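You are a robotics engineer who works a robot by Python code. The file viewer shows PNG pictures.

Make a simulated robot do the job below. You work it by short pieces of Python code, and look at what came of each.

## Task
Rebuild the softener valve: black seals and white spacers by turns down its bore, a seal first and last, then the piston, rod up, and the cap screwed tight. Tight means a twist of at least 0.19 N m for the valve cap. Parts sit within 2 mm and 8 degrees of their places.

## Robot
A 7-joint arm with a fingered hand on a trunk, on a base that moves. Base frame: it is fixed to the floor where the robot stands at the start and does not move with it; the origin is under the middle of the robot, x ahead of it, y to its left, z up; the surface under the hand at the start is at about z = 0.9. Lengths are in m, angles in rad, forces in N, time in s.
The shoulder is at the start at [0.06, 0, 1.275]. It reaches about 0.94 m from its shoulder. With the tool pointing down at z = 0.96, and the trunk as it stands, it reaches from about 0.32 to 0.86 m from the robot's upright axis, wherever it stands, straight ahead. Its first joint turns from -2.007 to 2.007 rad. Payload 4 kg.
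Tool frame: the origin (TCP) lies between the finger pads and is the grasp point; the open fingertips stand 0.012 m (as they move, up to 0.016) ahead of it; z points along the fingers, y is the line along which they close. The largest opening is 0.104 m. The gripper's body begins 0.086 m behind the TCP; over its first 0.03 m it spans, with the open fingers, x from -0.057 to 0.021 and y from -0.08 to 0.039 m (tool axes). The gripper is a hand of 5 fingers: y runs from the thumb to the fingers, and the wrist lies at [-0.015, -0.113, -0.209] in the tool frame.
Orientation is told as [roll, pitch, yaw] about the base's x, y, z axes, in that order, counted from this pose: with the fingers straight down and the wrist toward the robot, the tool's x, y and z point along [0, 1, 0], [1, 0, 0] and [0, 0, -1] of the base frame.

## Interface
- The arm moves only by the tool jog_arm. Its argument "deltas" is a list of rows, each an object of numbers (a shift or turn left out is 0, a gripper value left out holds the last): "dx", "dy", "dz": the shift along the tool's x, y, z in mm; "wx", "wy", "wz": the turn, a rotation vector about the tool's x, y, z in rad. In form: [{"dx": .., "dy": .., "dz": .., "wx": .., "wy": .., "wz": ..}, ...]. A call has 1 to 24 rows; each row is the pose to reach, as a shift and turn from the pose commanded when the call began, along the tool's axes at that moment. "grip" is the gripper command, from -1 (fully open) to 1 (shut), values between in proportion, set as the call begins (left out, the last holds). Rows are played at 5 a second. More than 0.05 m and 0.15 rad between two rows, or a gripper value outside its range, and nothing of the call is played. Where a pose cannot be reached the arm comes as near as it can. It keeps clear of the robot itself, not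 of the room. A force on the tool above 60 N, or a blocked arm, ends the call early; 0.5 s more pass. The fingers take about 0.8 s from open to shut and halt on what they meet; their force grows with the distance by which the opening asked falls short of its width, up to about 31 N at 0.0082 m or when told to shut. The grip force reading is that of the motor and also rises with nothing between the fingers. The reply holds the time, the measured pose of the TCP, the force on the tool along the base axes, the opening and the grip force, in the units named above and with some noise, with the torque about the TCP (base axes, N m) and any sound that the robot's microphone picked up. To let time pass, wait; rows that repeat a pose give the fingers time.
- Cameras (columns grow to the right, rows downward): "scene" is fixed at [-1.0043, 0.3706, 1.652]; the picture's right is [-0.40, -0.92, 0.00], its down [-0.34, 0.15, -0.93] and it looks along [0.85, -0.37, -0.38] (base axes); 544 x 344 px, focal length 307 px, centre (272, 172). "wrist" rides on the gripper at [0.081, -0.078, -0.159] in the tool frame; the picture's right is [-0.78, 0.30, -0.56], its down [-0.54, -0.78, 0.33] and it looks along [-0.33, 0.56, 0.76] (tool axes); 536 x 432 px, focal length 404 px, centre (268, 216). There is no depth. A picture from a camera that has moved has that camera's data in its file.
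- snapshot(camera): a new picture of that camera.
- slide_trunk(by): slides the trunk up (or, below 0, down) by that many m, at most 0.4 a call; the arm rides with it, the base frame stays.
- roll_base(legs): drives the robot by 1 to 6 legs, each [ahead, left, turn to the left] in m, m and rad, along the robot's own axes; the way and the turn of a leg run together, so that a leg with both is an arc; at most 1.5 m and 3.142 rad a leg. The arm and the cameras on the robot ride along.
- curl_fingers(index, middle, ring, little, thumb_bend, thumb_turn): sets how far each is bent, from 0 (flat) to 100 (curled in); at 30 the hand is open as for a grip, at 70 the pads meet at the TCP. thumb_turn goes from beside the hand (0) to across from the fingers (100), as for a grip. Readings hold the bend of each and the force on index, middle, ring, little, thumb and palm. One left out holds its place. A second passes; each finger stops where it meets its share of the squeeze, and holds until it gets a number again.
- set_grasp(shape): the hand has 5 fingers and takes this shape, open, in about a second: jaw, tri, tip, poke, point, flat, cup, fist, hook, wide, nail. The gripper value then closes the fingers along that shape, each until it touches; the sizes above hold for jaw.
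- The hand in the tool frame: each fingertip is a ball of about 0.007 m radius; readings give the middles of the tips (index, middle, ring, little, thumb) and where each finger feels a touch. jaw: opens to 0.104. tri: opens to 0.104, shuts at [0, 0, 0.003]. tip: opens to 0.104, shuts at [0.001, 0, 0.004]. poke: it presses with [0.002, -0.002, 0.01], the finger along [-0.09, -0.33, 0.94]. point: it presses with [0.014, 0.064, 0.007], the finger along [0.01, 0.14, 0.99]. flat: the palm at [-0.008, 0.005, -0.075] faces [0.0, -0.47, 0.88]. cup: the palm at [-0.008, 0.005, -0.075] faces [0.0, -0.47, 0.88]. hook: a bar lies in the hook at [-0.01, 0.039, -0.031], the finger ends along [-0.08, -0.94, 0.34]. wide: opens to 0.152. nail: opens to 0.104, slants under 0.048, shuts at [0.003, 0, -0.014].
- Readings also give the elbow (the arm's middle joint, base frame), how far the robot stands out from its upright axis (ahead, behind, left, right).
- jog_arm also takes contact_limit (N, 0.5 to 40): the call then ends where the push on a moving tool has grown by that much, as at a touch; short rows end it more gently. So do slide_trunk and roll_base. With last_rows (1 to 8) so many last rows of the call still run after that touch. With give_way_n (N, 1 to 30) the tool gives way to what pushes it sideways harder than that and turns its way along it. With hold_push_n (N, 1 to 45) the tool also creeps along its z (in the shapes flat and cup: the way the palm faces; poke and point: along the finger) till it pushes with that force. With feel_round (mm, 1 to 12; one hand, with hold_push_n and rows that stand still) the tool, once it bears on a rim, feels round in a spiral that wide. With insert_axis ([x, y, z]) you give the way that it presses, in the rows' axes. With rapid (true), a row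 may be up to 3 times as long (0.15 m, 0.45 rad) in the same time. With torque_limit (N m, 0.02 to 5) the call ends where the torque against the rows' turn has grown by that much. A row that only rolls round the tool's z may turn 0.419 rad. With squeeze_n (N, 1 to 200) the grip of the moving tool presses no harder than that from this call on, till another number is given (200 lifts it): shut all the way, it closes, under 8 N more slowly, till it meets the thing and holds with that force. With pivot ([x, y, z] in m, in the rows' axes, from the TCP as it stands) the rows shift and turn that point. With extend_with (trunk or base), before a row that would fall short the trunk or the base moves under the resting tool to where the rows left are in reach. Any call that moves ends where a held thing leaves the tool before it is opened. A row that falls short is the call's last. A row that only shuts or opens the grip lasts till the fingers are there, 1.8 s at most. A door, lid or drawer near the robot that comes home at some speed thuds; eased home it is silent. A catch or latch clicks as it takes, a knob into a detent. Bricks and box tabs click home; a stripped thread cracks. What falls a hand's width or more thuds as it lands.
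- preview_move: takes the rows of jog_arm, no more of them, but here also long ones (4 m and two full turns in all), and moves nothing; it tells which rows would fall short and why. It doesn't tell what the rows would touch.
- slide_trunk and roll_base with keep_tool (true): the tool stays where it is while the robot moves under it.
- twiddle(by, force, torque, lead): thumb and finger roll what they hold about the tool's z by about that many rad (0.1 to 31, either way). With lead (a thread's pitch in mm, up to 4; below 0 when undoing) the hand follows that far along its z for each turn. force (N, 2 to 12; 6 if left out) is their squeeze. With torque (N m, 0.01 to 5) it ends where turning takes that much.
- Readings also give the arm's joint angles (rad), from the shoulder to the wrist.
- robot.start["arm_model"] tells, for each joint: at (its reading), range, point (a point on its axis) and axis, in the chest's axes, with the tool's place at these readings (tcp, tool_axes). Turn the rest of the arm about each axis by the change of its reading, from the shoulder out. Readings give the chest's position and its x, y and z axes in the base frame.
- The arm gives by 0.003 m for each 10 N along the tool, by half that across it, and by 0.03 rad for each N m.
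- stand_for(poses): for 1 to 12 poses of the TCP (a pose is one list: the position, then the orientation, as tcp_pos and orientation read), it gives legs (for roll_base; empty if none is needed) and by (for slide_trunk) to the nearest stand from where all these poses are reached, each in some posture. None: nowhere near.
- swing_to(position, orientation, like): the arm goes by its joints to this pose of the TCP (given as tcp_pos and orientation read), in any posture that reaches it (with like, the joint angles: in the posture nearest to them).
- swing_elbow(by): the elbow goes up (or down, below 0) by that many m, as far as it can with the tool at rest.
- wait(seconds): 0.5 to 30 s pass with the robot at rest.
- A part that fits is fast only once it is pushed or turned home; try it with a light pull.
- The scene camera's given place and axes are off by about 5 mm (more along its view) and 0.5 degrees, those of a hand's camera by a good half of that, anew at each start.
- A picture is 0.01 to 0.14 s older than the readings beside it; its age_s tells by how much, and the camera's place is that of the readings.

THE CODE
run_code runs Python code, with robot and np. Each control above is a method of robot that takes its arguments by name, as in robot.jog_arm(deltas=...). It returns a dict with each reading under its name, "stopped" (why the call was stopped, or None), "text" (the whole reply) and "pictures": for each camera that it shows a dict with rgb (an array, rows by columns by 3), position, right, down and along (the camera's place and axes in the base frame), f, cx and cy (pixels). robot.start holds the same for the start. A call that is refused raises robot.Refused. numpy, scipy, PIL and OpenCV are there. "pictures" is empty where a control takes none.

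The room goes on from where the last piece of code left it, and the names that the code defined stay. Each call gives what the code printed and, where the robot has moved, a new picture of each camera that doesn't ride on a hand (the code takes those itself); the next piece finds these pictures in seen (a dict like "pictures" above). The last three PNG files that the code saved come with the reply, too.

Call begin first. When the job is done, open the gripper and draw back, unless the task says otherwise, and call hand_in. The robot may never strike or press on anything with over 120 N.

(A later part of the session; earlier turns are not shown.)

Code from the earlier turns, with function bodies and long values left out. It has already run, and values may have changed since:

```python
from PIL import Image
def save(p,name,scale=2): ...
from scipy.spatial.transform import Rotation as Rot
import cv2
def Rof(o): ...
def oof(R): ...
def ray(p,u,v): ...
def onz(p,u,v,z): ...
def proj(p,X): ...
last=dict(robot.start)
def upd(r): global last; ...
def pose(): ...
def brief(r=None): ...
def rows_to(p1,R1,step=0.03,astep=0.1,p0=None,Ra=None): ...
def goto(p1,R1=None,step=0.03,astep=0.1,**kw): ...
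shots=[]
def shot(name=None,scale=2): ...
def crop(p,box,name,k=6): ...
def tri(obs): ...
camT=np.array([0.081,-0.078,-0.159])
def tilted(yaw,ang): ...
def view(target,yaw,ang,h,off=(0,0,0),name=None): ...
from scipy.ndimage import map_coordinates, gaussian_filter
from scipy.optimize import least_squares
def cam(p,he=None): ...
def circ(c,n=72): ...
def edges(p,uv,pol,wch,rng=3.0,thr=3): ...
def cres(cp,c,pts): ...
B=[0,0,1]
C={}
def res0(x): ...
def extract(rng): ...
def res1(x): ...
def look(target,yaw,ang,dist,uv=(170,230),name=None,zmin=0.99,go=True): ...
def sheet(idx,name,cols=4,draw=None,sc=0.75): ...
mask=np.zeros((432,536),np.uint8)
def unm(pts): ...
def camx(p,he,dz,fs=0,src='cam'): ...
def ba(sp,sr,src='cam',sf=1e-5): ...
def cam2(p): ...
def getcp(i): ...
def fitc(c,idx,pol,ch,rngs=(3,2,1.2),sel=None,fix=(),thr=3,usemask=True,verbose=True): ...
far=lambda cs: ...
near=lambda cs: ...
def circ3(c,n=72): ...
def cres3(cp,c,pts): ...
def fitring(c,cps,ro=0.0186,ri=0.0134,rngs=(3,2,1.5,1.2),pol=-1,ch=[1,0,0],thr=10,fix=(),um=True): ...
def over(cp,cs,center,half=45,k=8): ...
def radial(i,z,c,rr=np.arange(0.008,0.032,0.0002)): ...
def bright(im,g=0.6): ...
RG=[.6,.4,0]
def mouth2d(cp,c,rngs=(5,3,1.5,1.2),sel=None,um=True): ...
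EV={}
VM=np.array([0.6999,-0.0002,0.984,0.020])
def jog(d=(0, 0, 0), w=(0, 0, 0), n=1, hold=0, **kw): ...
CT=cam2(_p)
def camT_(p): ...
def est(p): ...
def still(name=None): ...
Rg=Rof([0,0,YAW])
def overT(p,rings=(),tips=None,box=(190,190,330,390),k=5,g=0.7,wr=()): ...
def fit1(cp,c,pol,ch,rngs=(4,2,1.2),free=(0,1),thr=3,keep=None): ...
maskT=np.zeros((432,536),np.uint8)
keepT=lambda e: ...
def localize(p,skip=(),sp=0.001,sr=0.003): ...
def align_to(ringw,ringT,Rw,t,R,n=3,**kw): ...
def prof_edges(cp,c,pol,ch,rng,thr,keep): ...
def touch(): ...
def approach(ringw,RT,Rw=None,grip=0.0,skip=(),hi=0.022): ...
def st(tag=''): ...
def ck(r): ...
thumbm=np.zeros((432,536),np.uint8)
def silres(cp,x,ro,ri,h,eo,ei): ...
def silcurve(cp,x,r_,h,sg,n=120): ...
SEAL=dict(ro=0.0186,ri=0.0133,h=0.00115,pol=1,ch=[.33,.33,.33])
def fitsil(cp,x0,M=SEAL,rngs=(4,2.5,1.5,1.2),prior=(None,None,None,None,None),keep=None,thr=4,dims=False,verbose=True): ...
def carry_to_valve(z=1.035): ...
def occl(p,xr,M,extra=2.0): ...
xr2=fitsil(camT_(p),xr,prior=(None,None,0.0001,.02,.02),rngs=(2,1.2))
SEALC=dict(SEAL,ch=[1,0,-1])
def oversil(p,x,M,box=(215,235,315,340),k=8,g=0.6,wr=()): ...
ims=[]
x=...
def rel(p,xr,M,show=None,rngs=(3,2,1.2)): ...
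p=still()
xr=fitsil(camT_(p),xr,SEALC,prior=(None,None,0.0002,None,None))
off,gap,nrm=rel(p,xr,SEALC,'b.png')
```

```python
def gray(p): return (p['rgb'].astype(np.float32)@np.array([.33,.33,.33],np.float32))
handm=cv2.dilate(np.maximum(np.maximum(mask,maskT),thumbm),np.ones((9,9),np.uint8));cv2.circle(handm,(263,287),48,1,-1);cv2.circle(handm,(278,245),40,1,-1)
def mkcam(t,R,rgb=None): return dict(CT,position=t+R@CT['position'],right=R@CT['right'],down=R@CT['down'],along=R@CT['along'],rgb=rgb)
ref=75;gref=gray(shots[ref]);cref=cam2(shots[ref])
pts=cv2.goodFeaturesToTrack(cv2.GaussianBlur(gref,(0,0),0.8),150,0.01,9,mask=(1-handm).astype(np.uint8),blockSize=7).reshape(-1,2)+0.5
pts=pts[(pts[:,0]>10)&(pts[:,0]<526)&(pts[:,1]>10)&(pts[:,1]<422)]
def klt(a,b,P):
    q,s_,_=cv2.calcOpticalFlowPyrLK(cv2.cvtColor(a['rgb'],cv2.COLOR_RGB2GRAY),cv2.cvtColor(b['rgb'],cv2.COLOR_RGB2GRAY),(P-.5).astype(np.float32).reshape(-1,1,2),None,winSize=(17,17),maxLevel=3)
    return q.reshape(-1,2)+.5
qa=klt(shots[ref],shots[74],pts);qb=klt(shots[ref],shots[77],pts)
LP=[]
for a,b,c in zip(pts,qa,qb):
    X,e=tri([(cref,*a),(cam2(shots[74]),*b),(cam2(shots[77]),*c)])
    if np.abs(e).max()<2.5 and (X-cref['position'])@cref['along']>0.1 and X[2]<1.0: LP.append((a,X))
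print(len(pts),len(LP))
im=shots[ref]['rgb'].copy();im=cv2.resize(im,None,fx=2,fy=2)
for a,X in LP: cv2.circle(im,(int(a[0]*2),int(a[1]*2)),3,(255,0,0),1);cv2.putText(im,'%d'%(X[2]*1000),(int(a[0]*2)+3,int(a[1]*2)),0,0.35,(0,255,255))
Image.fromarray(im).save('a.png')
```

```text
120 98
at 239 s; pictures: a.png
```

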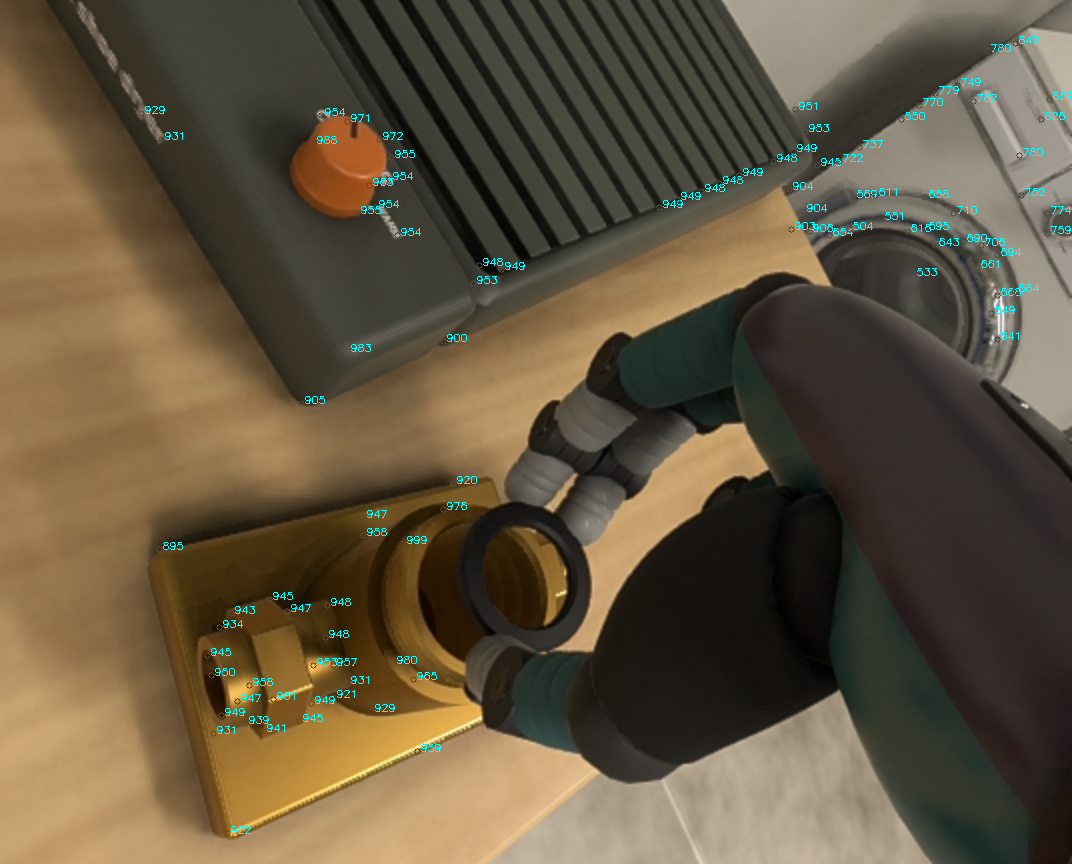

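```python
from scipy.sparse import lil_matrix
def match(cr,gr,a,X,cp,g,hs=7,sr=5):
    nrm=np.array([0,0,1.]) if X[2]>0.88 else (cr['position']-X)/np.linalg.norm(cr['position']-X)
    gx,gy=np.meshgrid(np.arange(-hs-sr,hs+sr+1),np.arange(-hs-sr,hs+sr+1))
    u=a[0]+gx.ravel();v=a[1]+gy.ravel()
    def tomap(u,v):
        d=cr['along']+np.outer((u-cr['cx'])/cr['f'],cr['right'])+np.outer((v-cr['cy'])/cr['f'],cr['down'])
        t=((X-cr['position'])@nrm)/(d@nrm);return proj(cp,cr['position']+d*t[:,None])
    uv=tomap(u,v);c=uv[len(uv)//2]
    if not(8<c[0]<528 and 8<c[1]<424) or handm[int(c[1]),int(c[0])]:return None
    S=map_coordinates(g,[uv[:,1]-.5,uv[:,0]-.5],order=1,mode='nearest').reshape(gx.shape).astype(np.float32)
    T=map_coordinates(gr,[v-.5,u-.5],order=1,mode='nearest').reshape(gx.shape).astype(np.float32)[sr:-sr,sr:-sr]
    m=cv2.matchTemplate(S,np.ascontiguousarray(T),cv2.TM_CCOEFF_NORMED);j,i=np.unravel_index(m.argmax(),m.shape)
    if m[j,i]<0.85 or not(0<i<2*sr and 0<j<2*sr):return None
    gr_=np.array([m[j,i+1]-m[j,i-1],m[j+1,i]-m[j-1,i]])/2
    H=np.array([[m[j,i+1]+m[j,i-1]-2*m[j,i],(m[j+1,i+1]+m[j-1,i-1]-m[j+1,i-1]-m[j-1,i+1])/4],[0,m[j+1,i]+m[j-1,i]-2*m[j,i]]]);H[1,0]=H[0,1]
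    if np.linalg.eigvalsh(-H)[0]<0.012:return None
    d=-np.linalg.solve(H,gr_)
    if np.abs(d).max()>1:return None
    return tomap(np.array([a[0]+i-sr+d[0]]),np.array([a[1]+j-sr+d[1]]))[0]
gs=lambda p:cv2.GaussianBlur(gray(p),(0,0),0.6)
vs=[74,75,76,77,8,32,33,36,31,37,0,10,34,35,11,12]
P0={i:est(shots[i]) for i in vs};dP={i:np.zeros(6) for i in vs}
def posed(i,x): 
    t,R=P0[i];return t+x[:3],Rot.from_rotvec(x[3:]).as_matrix()@R
LX=np.array([X for a,X in LP]);LA=np.array([a for a,X in LP]);gr=gs(shots[ref]);G_={i:gs(shots[i]) for i in vs}
ME={i:EV[i] for i in vs if i in EV}
for i,xx in((74,[0.00092,-0.00057,0.005,0,0]),(75,[0.0005,-0.0012,0.005,0,0])):
    cp=cam2(shots[i]);keep=occl(shots[i],np.array(xx),SEALC);c,n,m=fit1(cp,VM,1,RG,keep=keep);e=edges(cp,proj(cp,circ(c,120)),1,RG,1.2,5);ME[i]=e[keep(e)]
VMx=VM.copy()
for it in range(2):
    cr=mkcam(*posed(ref,dP[ref]));O=[]
    for j in range(len(LX)):
        o_,d_=ray(cr,*LA[j]);Xj=o_+d_*((LX[j]-o_)@d_)
        oo=[(ref,j,*LA[j])]
        for i in vs:
            if i==ref:continue
            q=match(cr,gr,LA[j],Xj,mkcam(*posed(i,dP[i])),G_[i])
            if q is not None:oo.append((i,j,*q))
        if len(oo)>=4:O+=oo
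    O=np.array(O);js=sorted(set(O[:,1].astype(int)));print(len(js),{i:int((O[:,0]==i).sum()) for i in vs})
    nv=len(vs);jx={j:k for k,j in enumerate(js)};byv=[O[O[:,0]==i] for i in vs];byj=[np.array([jx[int(j)] for j in o[:,1]],int) for o in byv]
    rob=lambda r,s:np.sign(r)*np.sqrt(np.log1p((r/s)**2))
    def f(y):
        vm=y[:4];dp=y[4:4+6*nv].reshape(-1,6);L=y[4+6*nv:].reshape(-1,3);out=[]
        for k,i in enumerate(vs):
            cp=mkcam(*posed(i,dp[k]));out+=[dp[k,:3]/0.0006,dp[k,3:]/0.002]
            if len(byv[k]):out.append(rob((proj(cp,L[byj[k]])-byv[k][:,2:]).ravel(),0.3)*1.3)
            if i in ME:out.append(rob(cres(cp,vm,ME[i][::2]),0.25)*.8)
        return np.concatenate(out)
    y0=np.r_[VMx,np.concatenate([dP[i] for i in vs]),LX[js].ravel()]
    sol=least_squares(f,y0,x_scale=.001,max_nfev=30);y=sol.x
    VMx=y[:4];LX[js]=y[4+6*nv:].reshape(-1,3)
    for k,i in enumerate(vs):dP[i]=y[4+6*k:10+6*k]
    print(VMx,sol.cost)
for i in vs:print(i,(dP[i]*1000).round(1),posed(i,dP[i])[0])
```

```text
78 {74: 74, 75: 78, 76: 76, 77: 74, 8: 51, 32: 37, 33: 46, 36: 36, 31: 5, 37: 10, 0: 39, 10: 15, 34: 12, 35: 10, 11: 7, 12: 4}
[ 0.6999 -0.0002  0.9843  0.02  ] 499.83779869572606
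78 {74: 75, 75: 78, 76: 77, 77: 75, 8: 56, 32: 36, 33: 49, 36: 35, 31: 11, 37: 18, 0: 45, 10: 19, 34: 16, 35: 11, 11: 11, 12: 7}
[ 0.6999 -0.0002  0.9843  0.02  ] 523.527699341023
74 [-0.3  0.   0.3 -1.4 -0.4  0.3] [ 0.6998 -0.0017  1.0342]
75 [-0.3 -1.1 -0.1  0.2  0.8  0.3] [ 0.7005 -0.0002  1.0104]
76 [-0.   0.2  0.2 -0.4  0.2 -0.5] [ 0.7012 -0.0003  1.    ]
77 [-0.5  0.1 -0.3 -0.5 -0.5 -0.3] [0.7008 0.0002 0.9974]
8 [-0.  -0.1 -0.2 -0.1 -0.9  0.2] [ 0.6801 -0.0213  1.0907]
32 [-0.2  0.2  0.1  0.3  0.1  1.5] [ 0.6608 -0.0032  1.0553]
33 [-0.2  0.6  0.3 -1.1 -0.   0.3] [0.6615 0.0171 1.0542]
36 [-0.2  0.2 -0.7 -1.  -0.8 -0. ] [ 0.7001 -0.0678  1.11  ]
31 [ 0.5 -0.   0.3  0.4  0.4 -0.8] [ 0.6773 -0.0441  1.0592]
37 [-0.1  0.3  0.3  1.2 -0.9  0.2] [ 0.5768 -0.0732  1.0579]
0 [ 0.1  0.4  0.2  0.2 -0.2  0.6] [ 0.5957 -0.0037  1.2173]
10 [-0.4 -0.3  0.1  1.1 -1.4 -0. ] [ 0.7378 -0.0389  1.042 ]
34 [ 0.5  0.1  1.1 -3.1  2.4 -1.6] [0.6744 0.032  1.0539]
35 [-0.1 -1.1 -0.6 -1.3  0.3 -0.5] [ 0.6744 -0.0452  1.0854]
11 [ 0.5  0.1 -0.5 -1.5 -2.6 -0. ] [ 0.7005 -0.0505  1.0649]
12 [ 0.7  0.3 -0.4  0.8 -0.9  0.6] [ 0.7517 -0.0392  1.0572]
at 239 s; pictures: none, as the robot has not moved
```

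```python
VM=VMx.copy();crM=mkcam(*posed(ref,dP[ref]))
good=[]
for j in js:
    oo=O[O[:,1]==j];er=[np.linalg.norm(proj(mkcam(*posed(int(o[0]),dP[int(o[0])])),LX[j])-o[2:]) for o in oo if o[0] in(74,75,76,77)]
    if max(er)<0.6:good.append(j)
print(len(good))
def locV(p,verbose=True):
    t0,R0_=est(p);x=np.zeros(6);g=gs(p)
    ps=lambda x:(t0+x[:3],Rot.from_rotvec(x[3:]).as_matrix()@R0_)
    for it in range(2):
        cp=mkcam(*ps(x));X=[];U=[]
        for j in good:
            o_,d_=ray(crM,*LA[j]);Xj=o_+d_*((LX[j]-o_)@d_);q=match(crM,gr,LA[j],Xj,cp,g)
            if q is not None:X.append(LX[j]);U.append(q)
        X=np.array(X);U=np.array(U)
        sol=least_squares(lambda x:np.r_[x[:3]/.0007,x[3:]/.002,rob((proj(mkcam(*ps(x)),X)-U).ravel(),0.3)*1.3],x,x_scale=.001);x=sol.x
    if verbose:print('locV n',len(X),'dx',(x*1000).round(1),'med',np.median(np.abs(proj(mkcam(*ps(x)),X)-U)).round(2))
    return ps(x)
def relV(p,xr,M,show=None):
    t,R=locV(p);cp=mkcam(t,R,p['rgb']);keep=occl(p,xr,M);rw=t+R@xr[:3]
    try:c,n,m=fit1(cp,VM,1,RG,rngs=(1.5,1.2),keep=keep,thr=5)
    except Exception:c,n,m=VM,0,0
    nrm=R@Rot.from_rotvec([xr[3],xr[4],0]).apply([0,0,-1]);off=VM[:2]-rw[:2]
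    print('tool',t,'OFFSET mm',(off*1000).round(2),'by edges',((c[:2]-rw[:2])*1000).round(2),n,'gap mm',round((rw[2]-VM[2])*1000,2),'tilt',np.degrees(nrm[:2]).round(1))
    if show:
        box=(190,225,320,355);im=oversil(p,xr,M,box=box,k=7)
        for q in (proj(cp,circ(VM))-box[:2])*7: cv2.circle(im,(int(q[0]),int(q[1])),1,(0,255,255),-1)
        Image.fromarray(im).save(show)
    return np.r_[off,0],rw[2]-VM[2],nrm
off,gap,nrm=relV(p,xr,SEALC)
def meas(M=SEALC,show=None):
    global xr,off,gap,nrm,p
    p=still();xr=fitsil(camT_(p),xr,M,prior=(None,None,0.0002,None,None));off,gap,nrm=relV(p,xr,M,show)
ck(jog(off+[0,0,0.0070-gap],n=2));meas(show='a.png');st()
```

```text
66
locV n 65 dx [-0.5  0.1 -0.3 -0.2 -0.7 -0.2] med 0.05
tool [0.7008 0.0002 0.9974] OFFSET mm [-0.05 -0.65] by edges [-0.61 -0.85] 25 gap mm 7.91 tilt [-0.  -2.4]
shot 78
ring [ 0.42 -0.79  5.06] tilt deg [1.1 0.9] n 74 120 med 0.13 
locV n 64 dx [-0.3  0.2  1.  -0.5  0.1 -0.1] med 0.05
tool [ 0.7007 -0.0003  0.9964] OFFSET mm [ 0.01 -0.29] by edges [-0.77 -0.65] 19 gap mm 7.06 tilt [ 0.8 -1. ]
 241.0 z 0.9956 w 0.0306 ff [1.8, 4.0, 3.3] mF  [0.41, -0.14, 1.86] touch  [[0.0068, 0.016, 0.0035], [-0.0097, 0.017, 0.0079], -, -, [0.0003, -0.0198, 0.0027]] tips [[0.0083, 0.021, 0.0041], [-0.0079, 0.0198, 0.004], [0.0002, -0.0265, 0.0034]]
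at 241 s; pictures: scene, a.png
```

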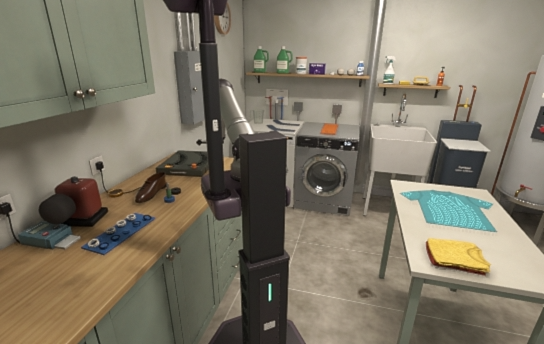

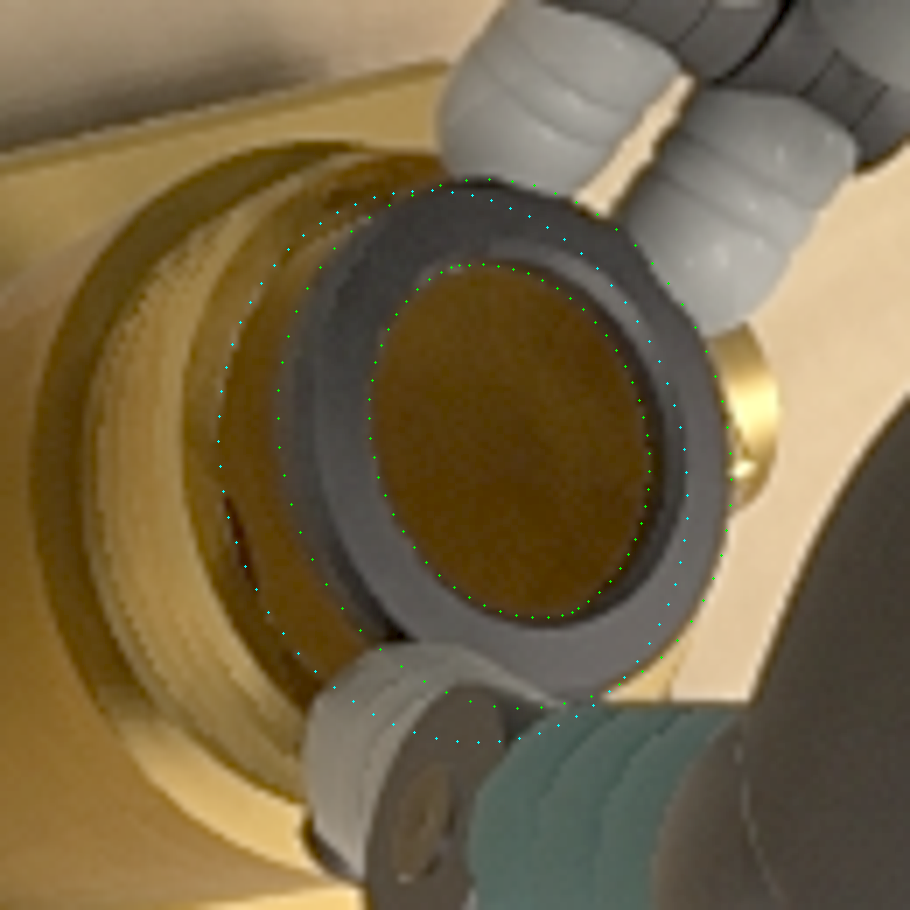

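```python
def settle_and_drop(M,gapT,tol=0.00035,tries=6,grip=0.1):
    for k in range(tries):
        ck(jog(off+[0,0,gapT-gap],n=1));meas(M,show='a.png');st()
        ff=last['finger forces'];free=max(ff[0],ff[1])<2.8 and ff[4]<4.6
        if np.linalg.norm(off)<tol and free and gap<gapT+0.0006 and np.linalg.norm(nrm[:2])<0.06:
            r=jog(grip=grip,hold=2);print(r['text'].split('\n')[-1]);print('RELEASED');return True
    return False
ok=settle_and_drop(SEALC,0.0079)
if ok:
    q=still();Image.fromarray(overT(q,box=(190,225,320,355),k=7,g=0.55)).save('b.png');print(last['text'])
```

```text
shot 79
ring [ 0.39 -0.72  5.1 ] tilt deg [1.1 1.7] n 73 120 med 0.12 
locV n 65 dx [-0.2  0.2  0.9  0.2  0.1 -0.1] med 0.05
tool [ 0.7004 -0.0001  0.9967] OFFSET mm [ 0.22 -0.47] by edges [-0.38 -0.79] 23 gap mm 7.3 tilt [ 0.8 -1.8]
 242.1 z 0.9959 w 0.0306 ff [1.8, 2.2, 3.1] mF  [0.44, -0.25, 0.24] touch  [[0.0064, 0.0155, 0.0043], [-0.0072, 0.0159, 0.0067], -, -, [-0.0004, -0.0192, 0.0027]] tips [[0.0083, 0.021, 0.0041], [-0.0079, 0.0198, 0.004], [0.0002, -0.0265, 0.0034]]
shot 80
ring [ 0.36 -0.67  5.12] tilt deg [1.5 2. ] n 74 120 med 0.12 
locV n 64 dx [ 0.  -0.8  0.  -0.8 -0.5  0.8] med 0.07
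tool [ 0.7008 -0.0012  0.997 ] OFFSET mm [-0.24  0.7 ] by edges [-0.75  0.41] 19 gap mm 7.54 tilt [ 1.2 -2.1]
 243.0 z 0.9967 w 0.0304 ff [1.8, 1.7, 3.1] mF  [0.49, -0.01, 0.0] touch  [[0.006, 0.0162, 0.0038], [-0.0064, 0.015, 0.004], -, -, [0.0003, -0.0191, 0.0024]] tips [[0.0083, 0.021, 0.0041], [-0.0079, 0.0198, 0.004], [0.0002, -0.0265, 0.0034]]
shot 81
ring [ 0.44 -0.81  5.29] tilt deg [-0.2  1.1] n 77 117 med 0.13 
locV n 61 dx [-0.4 -0.  -0.1 -0.7  0.4  0.1] med 0.07
tool [ 0.7006 -0.0008  0.9986] OFFSET mm [0.17 0.16] by edges [0.05 0.14] 29 gap mm 8.95 tilt [-0.4 -1.2]
 244.4 z 0.9988 w 0.0289 ff [1.7, 1.6, 3.1] mF  [-0.04, 0.03, 0.53] touch  [[0.0067, 0.0163, 0.0034], [-0.0061, 0.0152, 0.0036], -, -, [0.0001, -0.0189, 0.0023]] tips [[0.0083, 0.021, 0.0041], [-0.0086, 0.02, 0.0039], [-0.0003, -0.0254, 0.0038]]
shot 82
ring [ 0.06 -0.67  5.41] tilt deg [ 0.4 -0.2] n 73 120 med 0.15 
locV n 65 dx [-1.  -0.3 -0.3 -0.3  0.2 -0.4] med 0.06
tool [0.7009 0.0004 0.9977] OFFSET mm [-0.29 -0.58] by edges [-0.91 -0.83] 22 gap mm 7.94 tilt [0.2 0.1]
 245.5 z 0.9979 w 0.0285 ff [1.2, 1.9, 3.1] mF  [-0.09, -0.24, 0.01] touch  [[0.0069, 0.0163, 0.0046], [-0.0066, 0.0146, 0.0037], -, -, [0.0001, -0.0185, 0.0031]] tips [[0.0095, 0.0213, 0.0038], [-0.0086, 0.02, 0.0039], [-0.001, -0.0248, 0.0037]]
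shot 83
ring [ 0.06 -0.67  5.39] tilt deg [0.5 0. ] n 74 120 med 0.12 
locV n 64 dx [-0.  -0.3  0.2  0.   0.9 -0.1] med 0.05
tool [ 0.7003 -0.0003  0.9969] OFFSET mm [0.29 0.08] by edges [-0.48 -0.32] 15 gap mm 7.18 tilt [ 0.3 -0.1]
 246.4 z 0.9969 w 0.0285 ff [1.2, 2.0, 3.1] mF  [-0.18, 0.52, -0.07] touch  [[0.0062, 0.0163, 0.0045], [-0.0076, 0.0148, 0.0039], -, -, [-0.0005, -0.0188, 0.0026]] tips [[0.0095, 0.0213, 0.0038], [-0.0086, 0.02, 0.0039], [-0.001, -0.0248, 0.0037]]
chest axes: [[1.0, 0.0, -0.0021], [0.0, 1.0, -0.0007], [0.0021, 0.0007, 1.0]]
RELEASED
shot 84
clock: 248.4
tcp_pos: [0.7004, 0.0002, 0.997]
orientation: [0.002, -0.004, 0.004]
wrist_force: [-1.2, 0.1, 0.1]
mean force: [-0.03, 0.0, -0.1]
moment: [0.02, 0.02, 0.0]
width: 0.0458
grasp_force: 0.1
shape: tri
bend: [52.0, 52.0, 95.0, 96.0, 53.0, 100.0]
finger forces: [0.0, 0.0, 0.1, 0.0, 0.0, 0.0]
fingertips: [[0.0086, 0.0308, 0.0031], [-0.0084, 0.0303, 0.0045], [-0.0256, -0.0075, -0.0564], [-0.0353, -0.0084, -0.0622], [-0.0001, -0.0319, 0.0028]]
joint angles: [-0.042, 1.002, -0.112, 1.426, 0.969, 0.11, -0.923]
elbow: [0.3524, 0.0105, 1.4697]
trunk travel left (down, up): [-0.861, 0.129]
robot x, y, heading: [0.0003, 0.0018, -0.003]
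stands out: [0.766, 0.276, 0.276, 0.276]
chest position: [0.0025, 0.0014, 1.2814]
chest axes: [[1.0, 0.0, -0.0021], [0.0, 1.0, -0.0007], [0.0021, 0.0007, 1.0]]
at 248 s; pictures: scene, a.png, b.png
```

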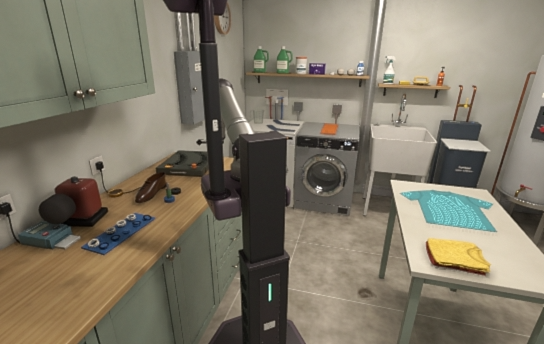

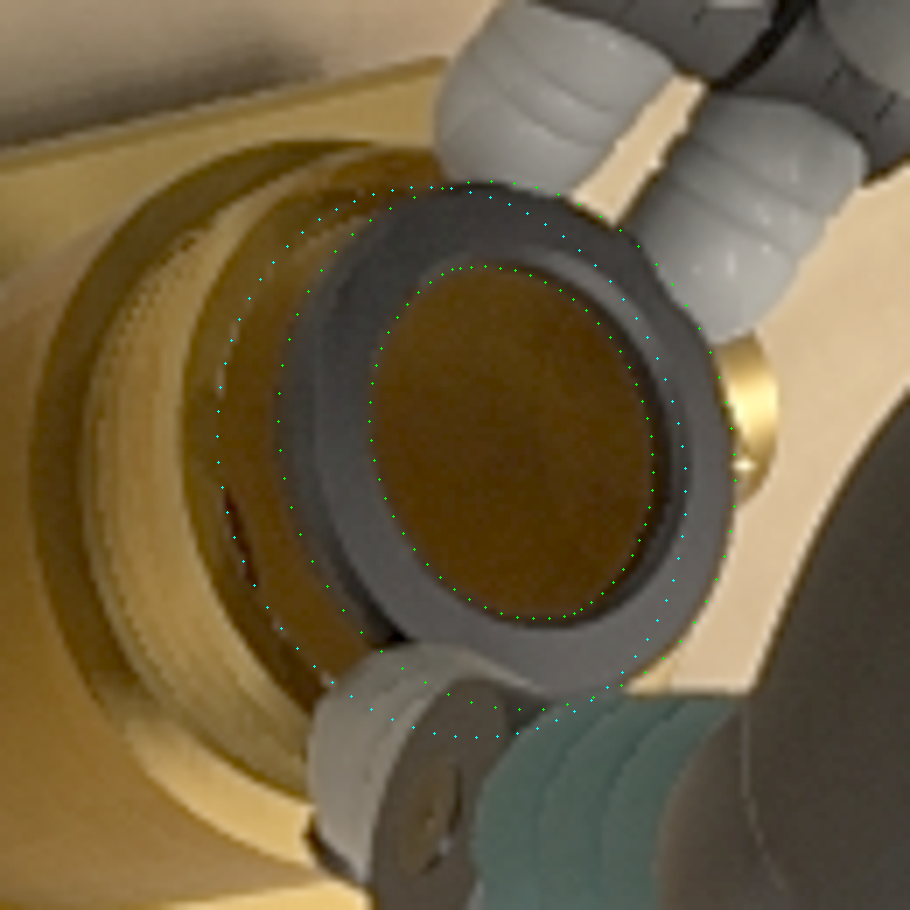

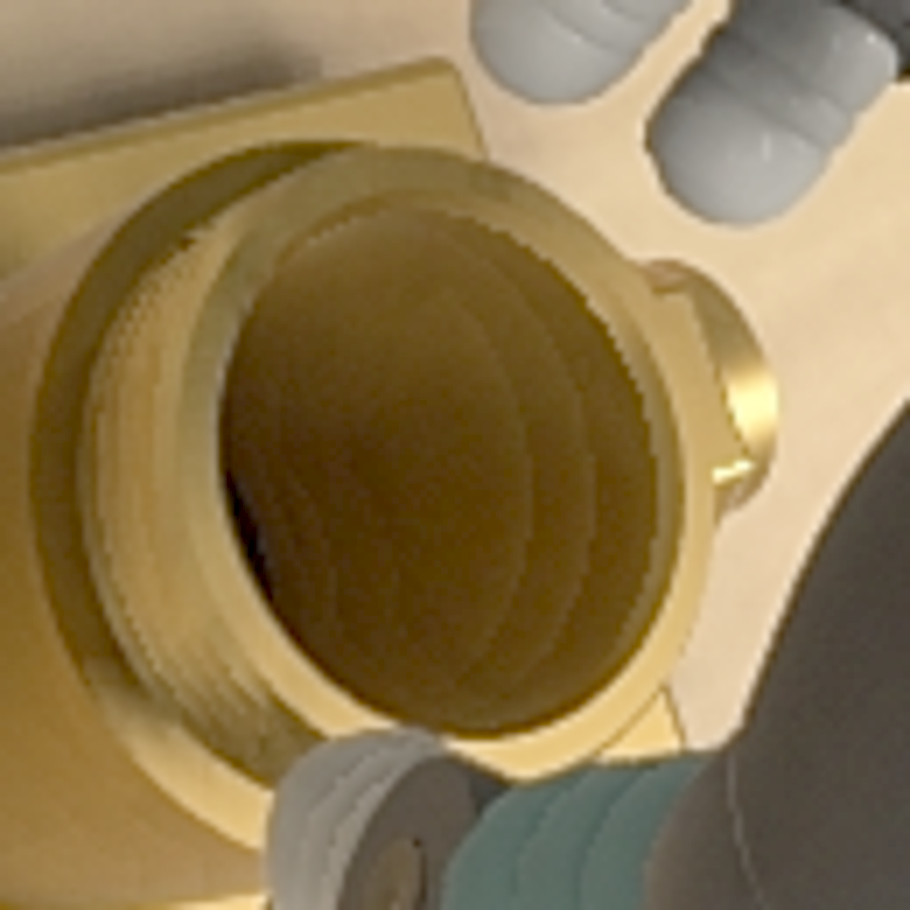

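```python
t,R=locV(q);cp=mkcam(t,R,q['rgb']);print(t,fit1(cp,VM,1,RG,rngs=(1.5,1.2),keep=lambda e:e[:,1]<326),fit1(cp,VM,1,RG,rngs=(1.5,1.2),keep=lambda e:(e[:,1]<326)&(e[:,0]<255+(e[:,1]-255)*.5)))
def inspect(name='a.png',z=None,two=False):
    global pi_
    p0=pose()[0]
    if p0[2]<1.05: goto([p0[0],p0[1],1.06],step=0.02)
    pi_=look(VM[:3],0.0,0.0,0.27,uv=(60,300),zmin=1.03);ims=[]
    cp=cam2(pi_);print('cam rel',cp['position']-VM[:3])
    ims.append(bright(over(cp,[],VM[:3],half=50,k=8),0.5))
    Image.fromarray(np.hstack(ims)).save(name)
def above(name='a.png',yaw=0.0,h=0.235,off_=(0,0,0),g=0.5):
    global pi_
    p0=pose()[0]
    if p0[2]<1.05: goto([p0[0],p0[1],1.06],step=0.02)
    pi_=view(VM[:3],yaw,0.3,h,off=off_);cp=cam2(pi_)
    Image.fromarray(bright(over(cp,[],VM[:3],half=50,k=9),g)).save(name)
Rr=tilted(0,0.3);print(VM[:3]+[0,0,0.235]-Rr@camT)
above();print(last['joint angles'])
```

```text
locV n 65 dx [-0.  -0.4  0.2  0.1  0.8 -0.1] med 0.06
[ 0.7004 -0.0003  0.9969] (array([ 0.6999, -0.0001,  0.9843,  0.02  ]), 81, 0.11) (array([ 0.6999, -0.0001,  0.9843,  0.02  ]), 55, 0.11)
[ 0.7333 -0.0548  1.0354]
t 251.7 pos [0.733, -0.0561, 1.0351] ori [0.155, 0.264, 0.019] F [0.4, 0.5, -0.5] M [-0.03, 0.01, 0.0] w 0.0462 gf 0.1 ff [0.1, 0.0, 0.0, 0.1, 0.0, 0.0] stop None
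shot 85
[-0.04, 1.171, -0.471, 0.944, 0.843, 0.836, -0.538]
at 252 s; pictures: scene, a.png
```

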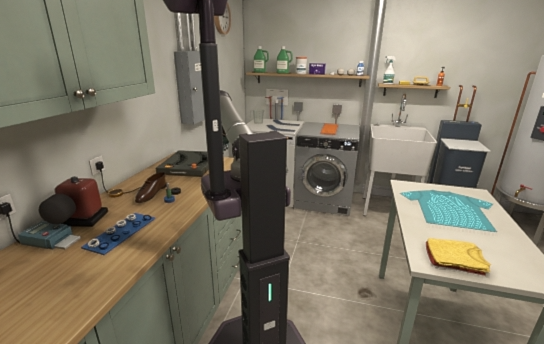

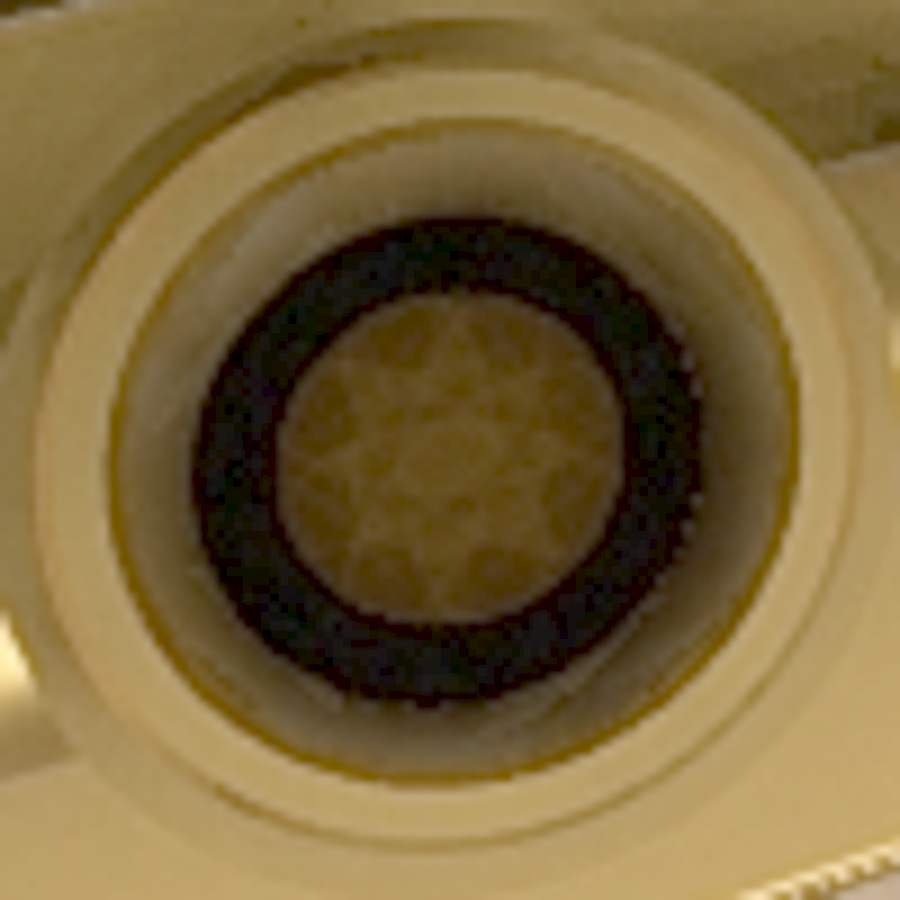

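```python
def depth_in_bore(p,M,ztop,ch=None):
    cp=cam2(p);c,e,m=mouth2d(cp,VM,um=False,rngs=(3,1.5,1.2))
    # rescale the camera height so that the mouth has its known size
    cp=dict(cp);cp['position']=VM[:3]+(cp['position']-c[:3])*VM[3]/c[3]
    x=fitsil(cp,[VM[0],VM[1],ztop,0,0],M,keep=lambda e:np.ones(len(e),bool),thr=2,verbose=False)
    print('mouth r',c[3].round(5),'ring mid depth mm',((VM[2]-x[2])*1000).round(1),'xy',((x[:2]-VM[:2])*1000).round(1),'tilt',np.degrees(x[3:]).round(1));return x,cp
depth_in_bore(pi_,dict(SEAL,ch=[.5,.5,0]),0.920)
def sealOnPost(p,x0,verbose=True):
    # peg top (r 10.55 mm) and the seal's outer silhouette, level; returns the seal's middle in the tool frame
    cp=camT_(p);keep=lambda e: thumbm[e[:,1].astype(int),e[:,0].astype(int)]==0
    pg,n,m=fit1(cp,[x0[0],x0[1],x0[2]-0.0018,0.01055],-1,B,free=(0,1,2),keep=keep);x=np.r_[pg[:2],pg[2]+.0018,0,0]
    for rng in(4,2,1.2):
        eo=edges(cp,silcurve(cp,x,0.0185,0.00115,1),1,B,rng,4);eo=eo[keep(eo)]
        s_=least_squares(lambda y:silres(cp,np.r_[y,0,0],0.0185,0.0127,0.00115,eo,[]),x[:3],x_scale=.001,loss='cauchy',f_scale=.25);x[:3]=s_.x
    if verbose:print('peg->',((pg[:3]+[0,0,.0018])*1000).round(1),m,'seal',(x[:3]*1000).round(1),len(eo),np.median(np.abs(s_.fun)).round(2))
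    return pg,x
for i,ez in((39,(-.5,1.1,7.0)),(43,(-.7,1.2,5.8)),(47,(.9,-.4,4.8)),(48,(-.5,1.5,3.4)),(63,(1.2,1,5.3)),(64,(.1,-.3,5.5))):
    print(i,ez,end=' ');sealOnPost(shots[i],np.array(ez)/1000)
```

```text
mouth r 0.02007 ring mid depth mm 62.7 xy [-0.4  0.1] tilt [-8.4 -2.3]
39 (-0.5, 1.1, 7.0) peg-> [-0.5  0.7  7.3] 0.11 seal [-0.4  0.8  6.4] 74 0.11
43 (-0.7, 1.2, 5.8) peg-> [-0.9  0.9  6.4] 0.11 seal [ 0.3 -0.8  4.2] 62 0.11
47 (0.9, -0.4, 4.8) peg-> [ 0.5 -0.5  5.4] 0.11 seal [ 0.5 -0.4  4.7] 74 0.12
48 (-0.5, 1.5, 3.4) peg-> [-0.6  1.1  3.4] 0.11 seal [-0.4  1.1  2.3] 63 0.12
63 (1.2, 1, 5.3) peg-> [0.7 0.9 6. ] 0.11 seal [0.9 0.9 4.9] 81 0.12
64 (0.1, -0.3, 5.5) peg-> [-0.4 -0.4  6.1] 0.11 seal [-0.4 -0.2  5.4] 71 0.12
at 252 s; pictures: none, as the robot has not moved
```

```python
SP=dict(ro=0.0186,ri=0.0133,h=0.0047,pol=-1,ch=[0,0,1])
def spacerTop(p,x0,fix=(3,4),ch=[1,0,0],rngs=(4,2.5,1.5,1.2)):
    # x0: the middle of the top face in the tool frame
    cp=camT_(p);c=np.array(x0,float)
    keep=lambda e: thumbm[e[:,1].astype(int),e[:,0].astype(int)]==0
    for rng in rngs:
        ee=[]
        for r_,pl,sg,dz in((0.0186,-1,-1,0),(0.0134,1,1,-0.0002),(0.0186,-1,1,0.0092)):
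            nr=Rot.from_rotvec([c[3],c[4],0]).apply([0,0,1]);cc=np.r_[c[:3]+nr*dz,r_,c[3:]];P=circ3(cc,120);uv=proj(cp,P);e=edges(cp,uv,pl,ch,rng,10);e=e[keep(e)]
            dv=cp['position']-c[:3];dv-=nr*(dv@nr);dv/=np.linalg.norm(dv)
            j=np.argmin(np.linalg.norm(e[:,None]-uv[None],axis=2),1);cs=((P[j]-cc[:3])@dv)/r_;e=e[cs*sg>0.05]
            if len(e)>4:ee.append((r_,dz,e))
        free=[j for j in range(5) if j not in fix]
        def f(x):
            q=c.copy();q[free]=x;nr=Rot.from_rotvec([q[3],q[4],0]).apply([0,0,1])
            return np.concatenate([cres3(cp,np.r_[q[:3]+nr*dz,r_,q[3:]],e) for r_,dz,e in ee])
        sol=least_squares(f,c[free],x_scale=np.array([.001,.001,.001,.05,.05])[free],loss='cauchy',f_scale=.25*max(1,rng/1.5));c[free]=sol.x
    print('spacer top',(c[:3]*1000).round(2),np.degrees(c[3:]).round(1),[len(e) for _,_,e in ee],np.median(np.abs(sol.fun)).round(2));return c
def to_mat():
    p0=pose()[0]
    goto([p0[0],p0[1],max(p0[2],1.06)]);goto([0.55,0.12,1.06],Rof([0,0,0.3]));goto([0.40,0.34,1.04],Rof([0,0,0.7]))
def jogT(d,n=1,**kw):
    return jog(pose()[1]@np.array(d),n=n,**kw)
def line_up_spacer(wtop,TT=(0.0005,-0.0007,0.0013)):
    global p
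    TT=np.array(TT);tg=np.array(wtop)-Rg@TT
    goto(tg+[0,0,0.05],Rg,grip=0.0);goto(tg+[0,0,0.024],Rg,step=0.015)
    p=still();t,R=est(p);c=spacerTop(p,np.r_[R.T@(wtop-t),0,0]);print('pred',(R.T@(wtop-t)*1000).round(1),oof(R))
    d=c[:3]-TT;d[2]=(R.T@(wtop-t))[2]-TT[2]
    ck(jog(R@d,Rot.from_matrix(Rg@R.T).as_rotvec(),n=4,contact_limit=5))
    for k in range(5):
        p=still();c=spacerTop(p,np.r_[TT,0,0]);t,R=est(p);print('pred',(R.T@(wtop-t)*1000).round(1),oof(R))
        d=c[:3]-TT
        if np.abs(d).max()<0.0006:break
        ck(jogT(d*0.8,contact_limit=5))
    return c
to_mat()
c=line_up_spacer(C['w1'][:3])
jog(grip=1,squeeze_n=3,hold=2);st('closed');p=shot();c=spacerTop(p,c,fix=())
Image.fromarray(overT(p,[np.r_[c[:3],0.0186,c[3:]]],box=(215,225,315,345),k=7)).save('a.png')
```

```text
shot 86
spacer top [-0.57 -2.29 24.94] [0. 0.] [48, 42, 45] 0.12
pred [-1.1 -1.3 24. ] [-0.0021  0.002   0.8028]
shot 87
spacer top [-0.38 -1.42  1.95] [0. 0.] [39, 57, 30] 0.12
pred [-0.4  0.6  2. ] [-0.0032  0.0025  0.8028]
shot 88
spacer top [ 0.36 -0.93  1.01] [0. 0.] [43, 58, 35] 0.12
pred [-0.3  0.   1. ] [-0.0034  0.0022  0.8031]
closed 264.8 z 0.9275 w 0.0299 ff [2.8, 1.5, 4.1] mF  [-0.08, -0.02, -0.09] touch  [[0.0058, 0.017, 0.0045], [-0.0067, 0.0168, 0.004], -, -, [-0.0002, -0.018, 0.0038]] tips [[0.0083, 0.0222, 0.0038], [-0.0085, 0.0218, 0.004], [-0.0006, -0.0244, 0.0034]]
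shot 89
spacer top [-0.34 -0.14  1.06] [ 0.9 -1.7] [40, 58, 32] 0.18
at 265 s; pictures: scene, a.png
```

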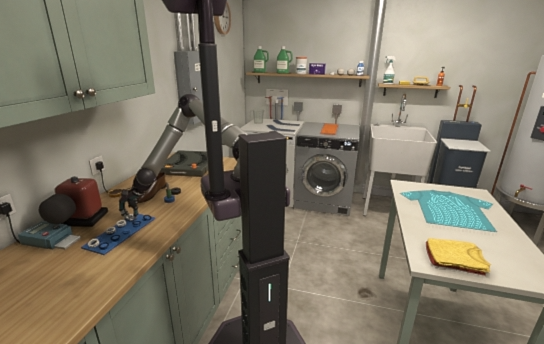

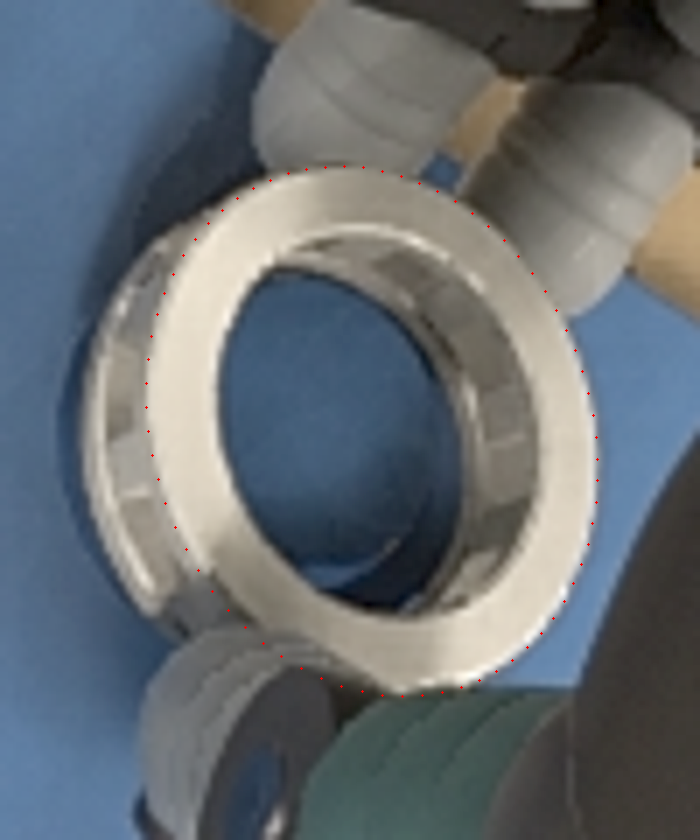

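```python
def measX(kind,show=None):
    global xr,off,gap,nrm,p,cS,tz
    p=still()
    if kind=='seal':
        xr=fitsil(camT_(p),xr,SEALC,prior=(None,None,0.0004,None,None));M=SEALC
    else:
        cS=spacerTop(p,cS,fix=(),ch=[0,0,1]);nr=Rot.from_rotvec([cS[3],cS[4],0]).apply([0,0,1]);xr=np.r_[cS[:3]+nr*0.0046,cS[3:]];M=SP
    off,gap,nrm=relV(p,xr,M,show);tz=gap+VM[2]+xr[2]
def descend(kind):
    measX(kind,'a.png')
    w=np.cross(nrm,[0,0,1]) if np.linalg.norm(nrm[:2])>0.035 else np.zeros(3)
    ck(jog(off+[0,0,1.008-tz],w,n=5));measX(kind)
    ck(jog(off+[0,0,0.9990-tz],n=4));measX(kind,'b.png');st()
def drop(kind,zT=0.9975,tol=0.0004,tries=8,grip=0.1):
    for k in range(tries):
        ff=last['finger forces'];mf=float(last['text'].split('mean force: [')[1].split(']')[0].split(',')[2])
        free=max(ff[0],ff[1])<3.0 and ff[4]<4.6 and mf<0.9
        if np.linalg.norm(off)<tol and free and tz<zT+0.0008 and np.linalg.norm(nrm[:2])<0.06:
            r=jog(grip=grip,hold=2);print('RELEASED',[l for l in r['text'].split('\n') if 'sound' in l or 'heard' in l]);return True
        ck(jog(off*0.8+[0,0,(zT-tz)*0.8],n=1));measX(kind,show='b.png');st()
    return False
ck(jog([0,0,0.010],n=5));st()
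carry_to_valve();cS=c.copy();descend('spacer')
```

```text
266.1 z 0.9394 w 0.0297 ff [2.8, 1.6, 4.1] mF None touch  [[0.0063, 0.0176, 0.0044], [-0.0074, 0.0157, 0.0039], -, -, [0.0003, -0.0189, 0.0032]] tips [[0.0083, 0.0222, 0.0038], [-0.0085, 0.0218, 0.004], [-0.0006, -0.0244, 0.0034]]
shot 90
spacer top [-0.11 -0.56  0.85] [-0.3 -2.3] [35, 38, 28] 0.25
locV n 65 dx [-0.7  0.2  0.3 -0.5  0.9  1.5] med 0.07
tool [ 0.7016 -0.0009  1.0362] OFFSET mm [-1.19  1.  ] by edges [-1.17  0.81] 70 gap mm 46.41 tilt [-0.5  2.2]
shot 91
spacer top [ 0.46 -0.74 -0.1 ] [ 1.4 -2.1] [32, 54, 35] 0.12
locV n 62 dx [-0.8 -0.2 -0.5 -0.9  0.7 -0.7] med 0.06
tool [0.6991 0.0007 1.0077] OFFSET mm [ 1.72 -1.33] by edges [ 1.88 -1.37] 41 gap mm 18.86 tilt [ 1.6 -0.2]
shot 92
spacer top [ 0.38 -0.69  0.03] [ 1.4 -2.2] [31, 54, 36] 0.12
locV n 62 dx [ 0.3 -1.1  0.1 -1.3 -0.3 -0.7] med 0.08
tool [ 0.7002 -0.001   0.9999] OFFSET mm [0.52 0.45] by edges [0.28 0.02] 28 gap mm 11.0 tilt [ 1.6 -0. ]
 279.1 z 0.9991 w 0.03 ff [2.7, 1.5, 3.9] mF  [0.56, 0.33, -0.3] touch  [[0.0067, 0.0159, 0.0039], [-0.0071, 0.017, 0.003], -, -, [0.0003, -0.018, 0.0027]] tips [[0.0094, 0.0208, 0.0043], [-0.0085, 0.0218, 0.004], [-0.0006, -0.0244, 0.0034]]
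at 279 s; pictures: scene, a.png, b.png
```

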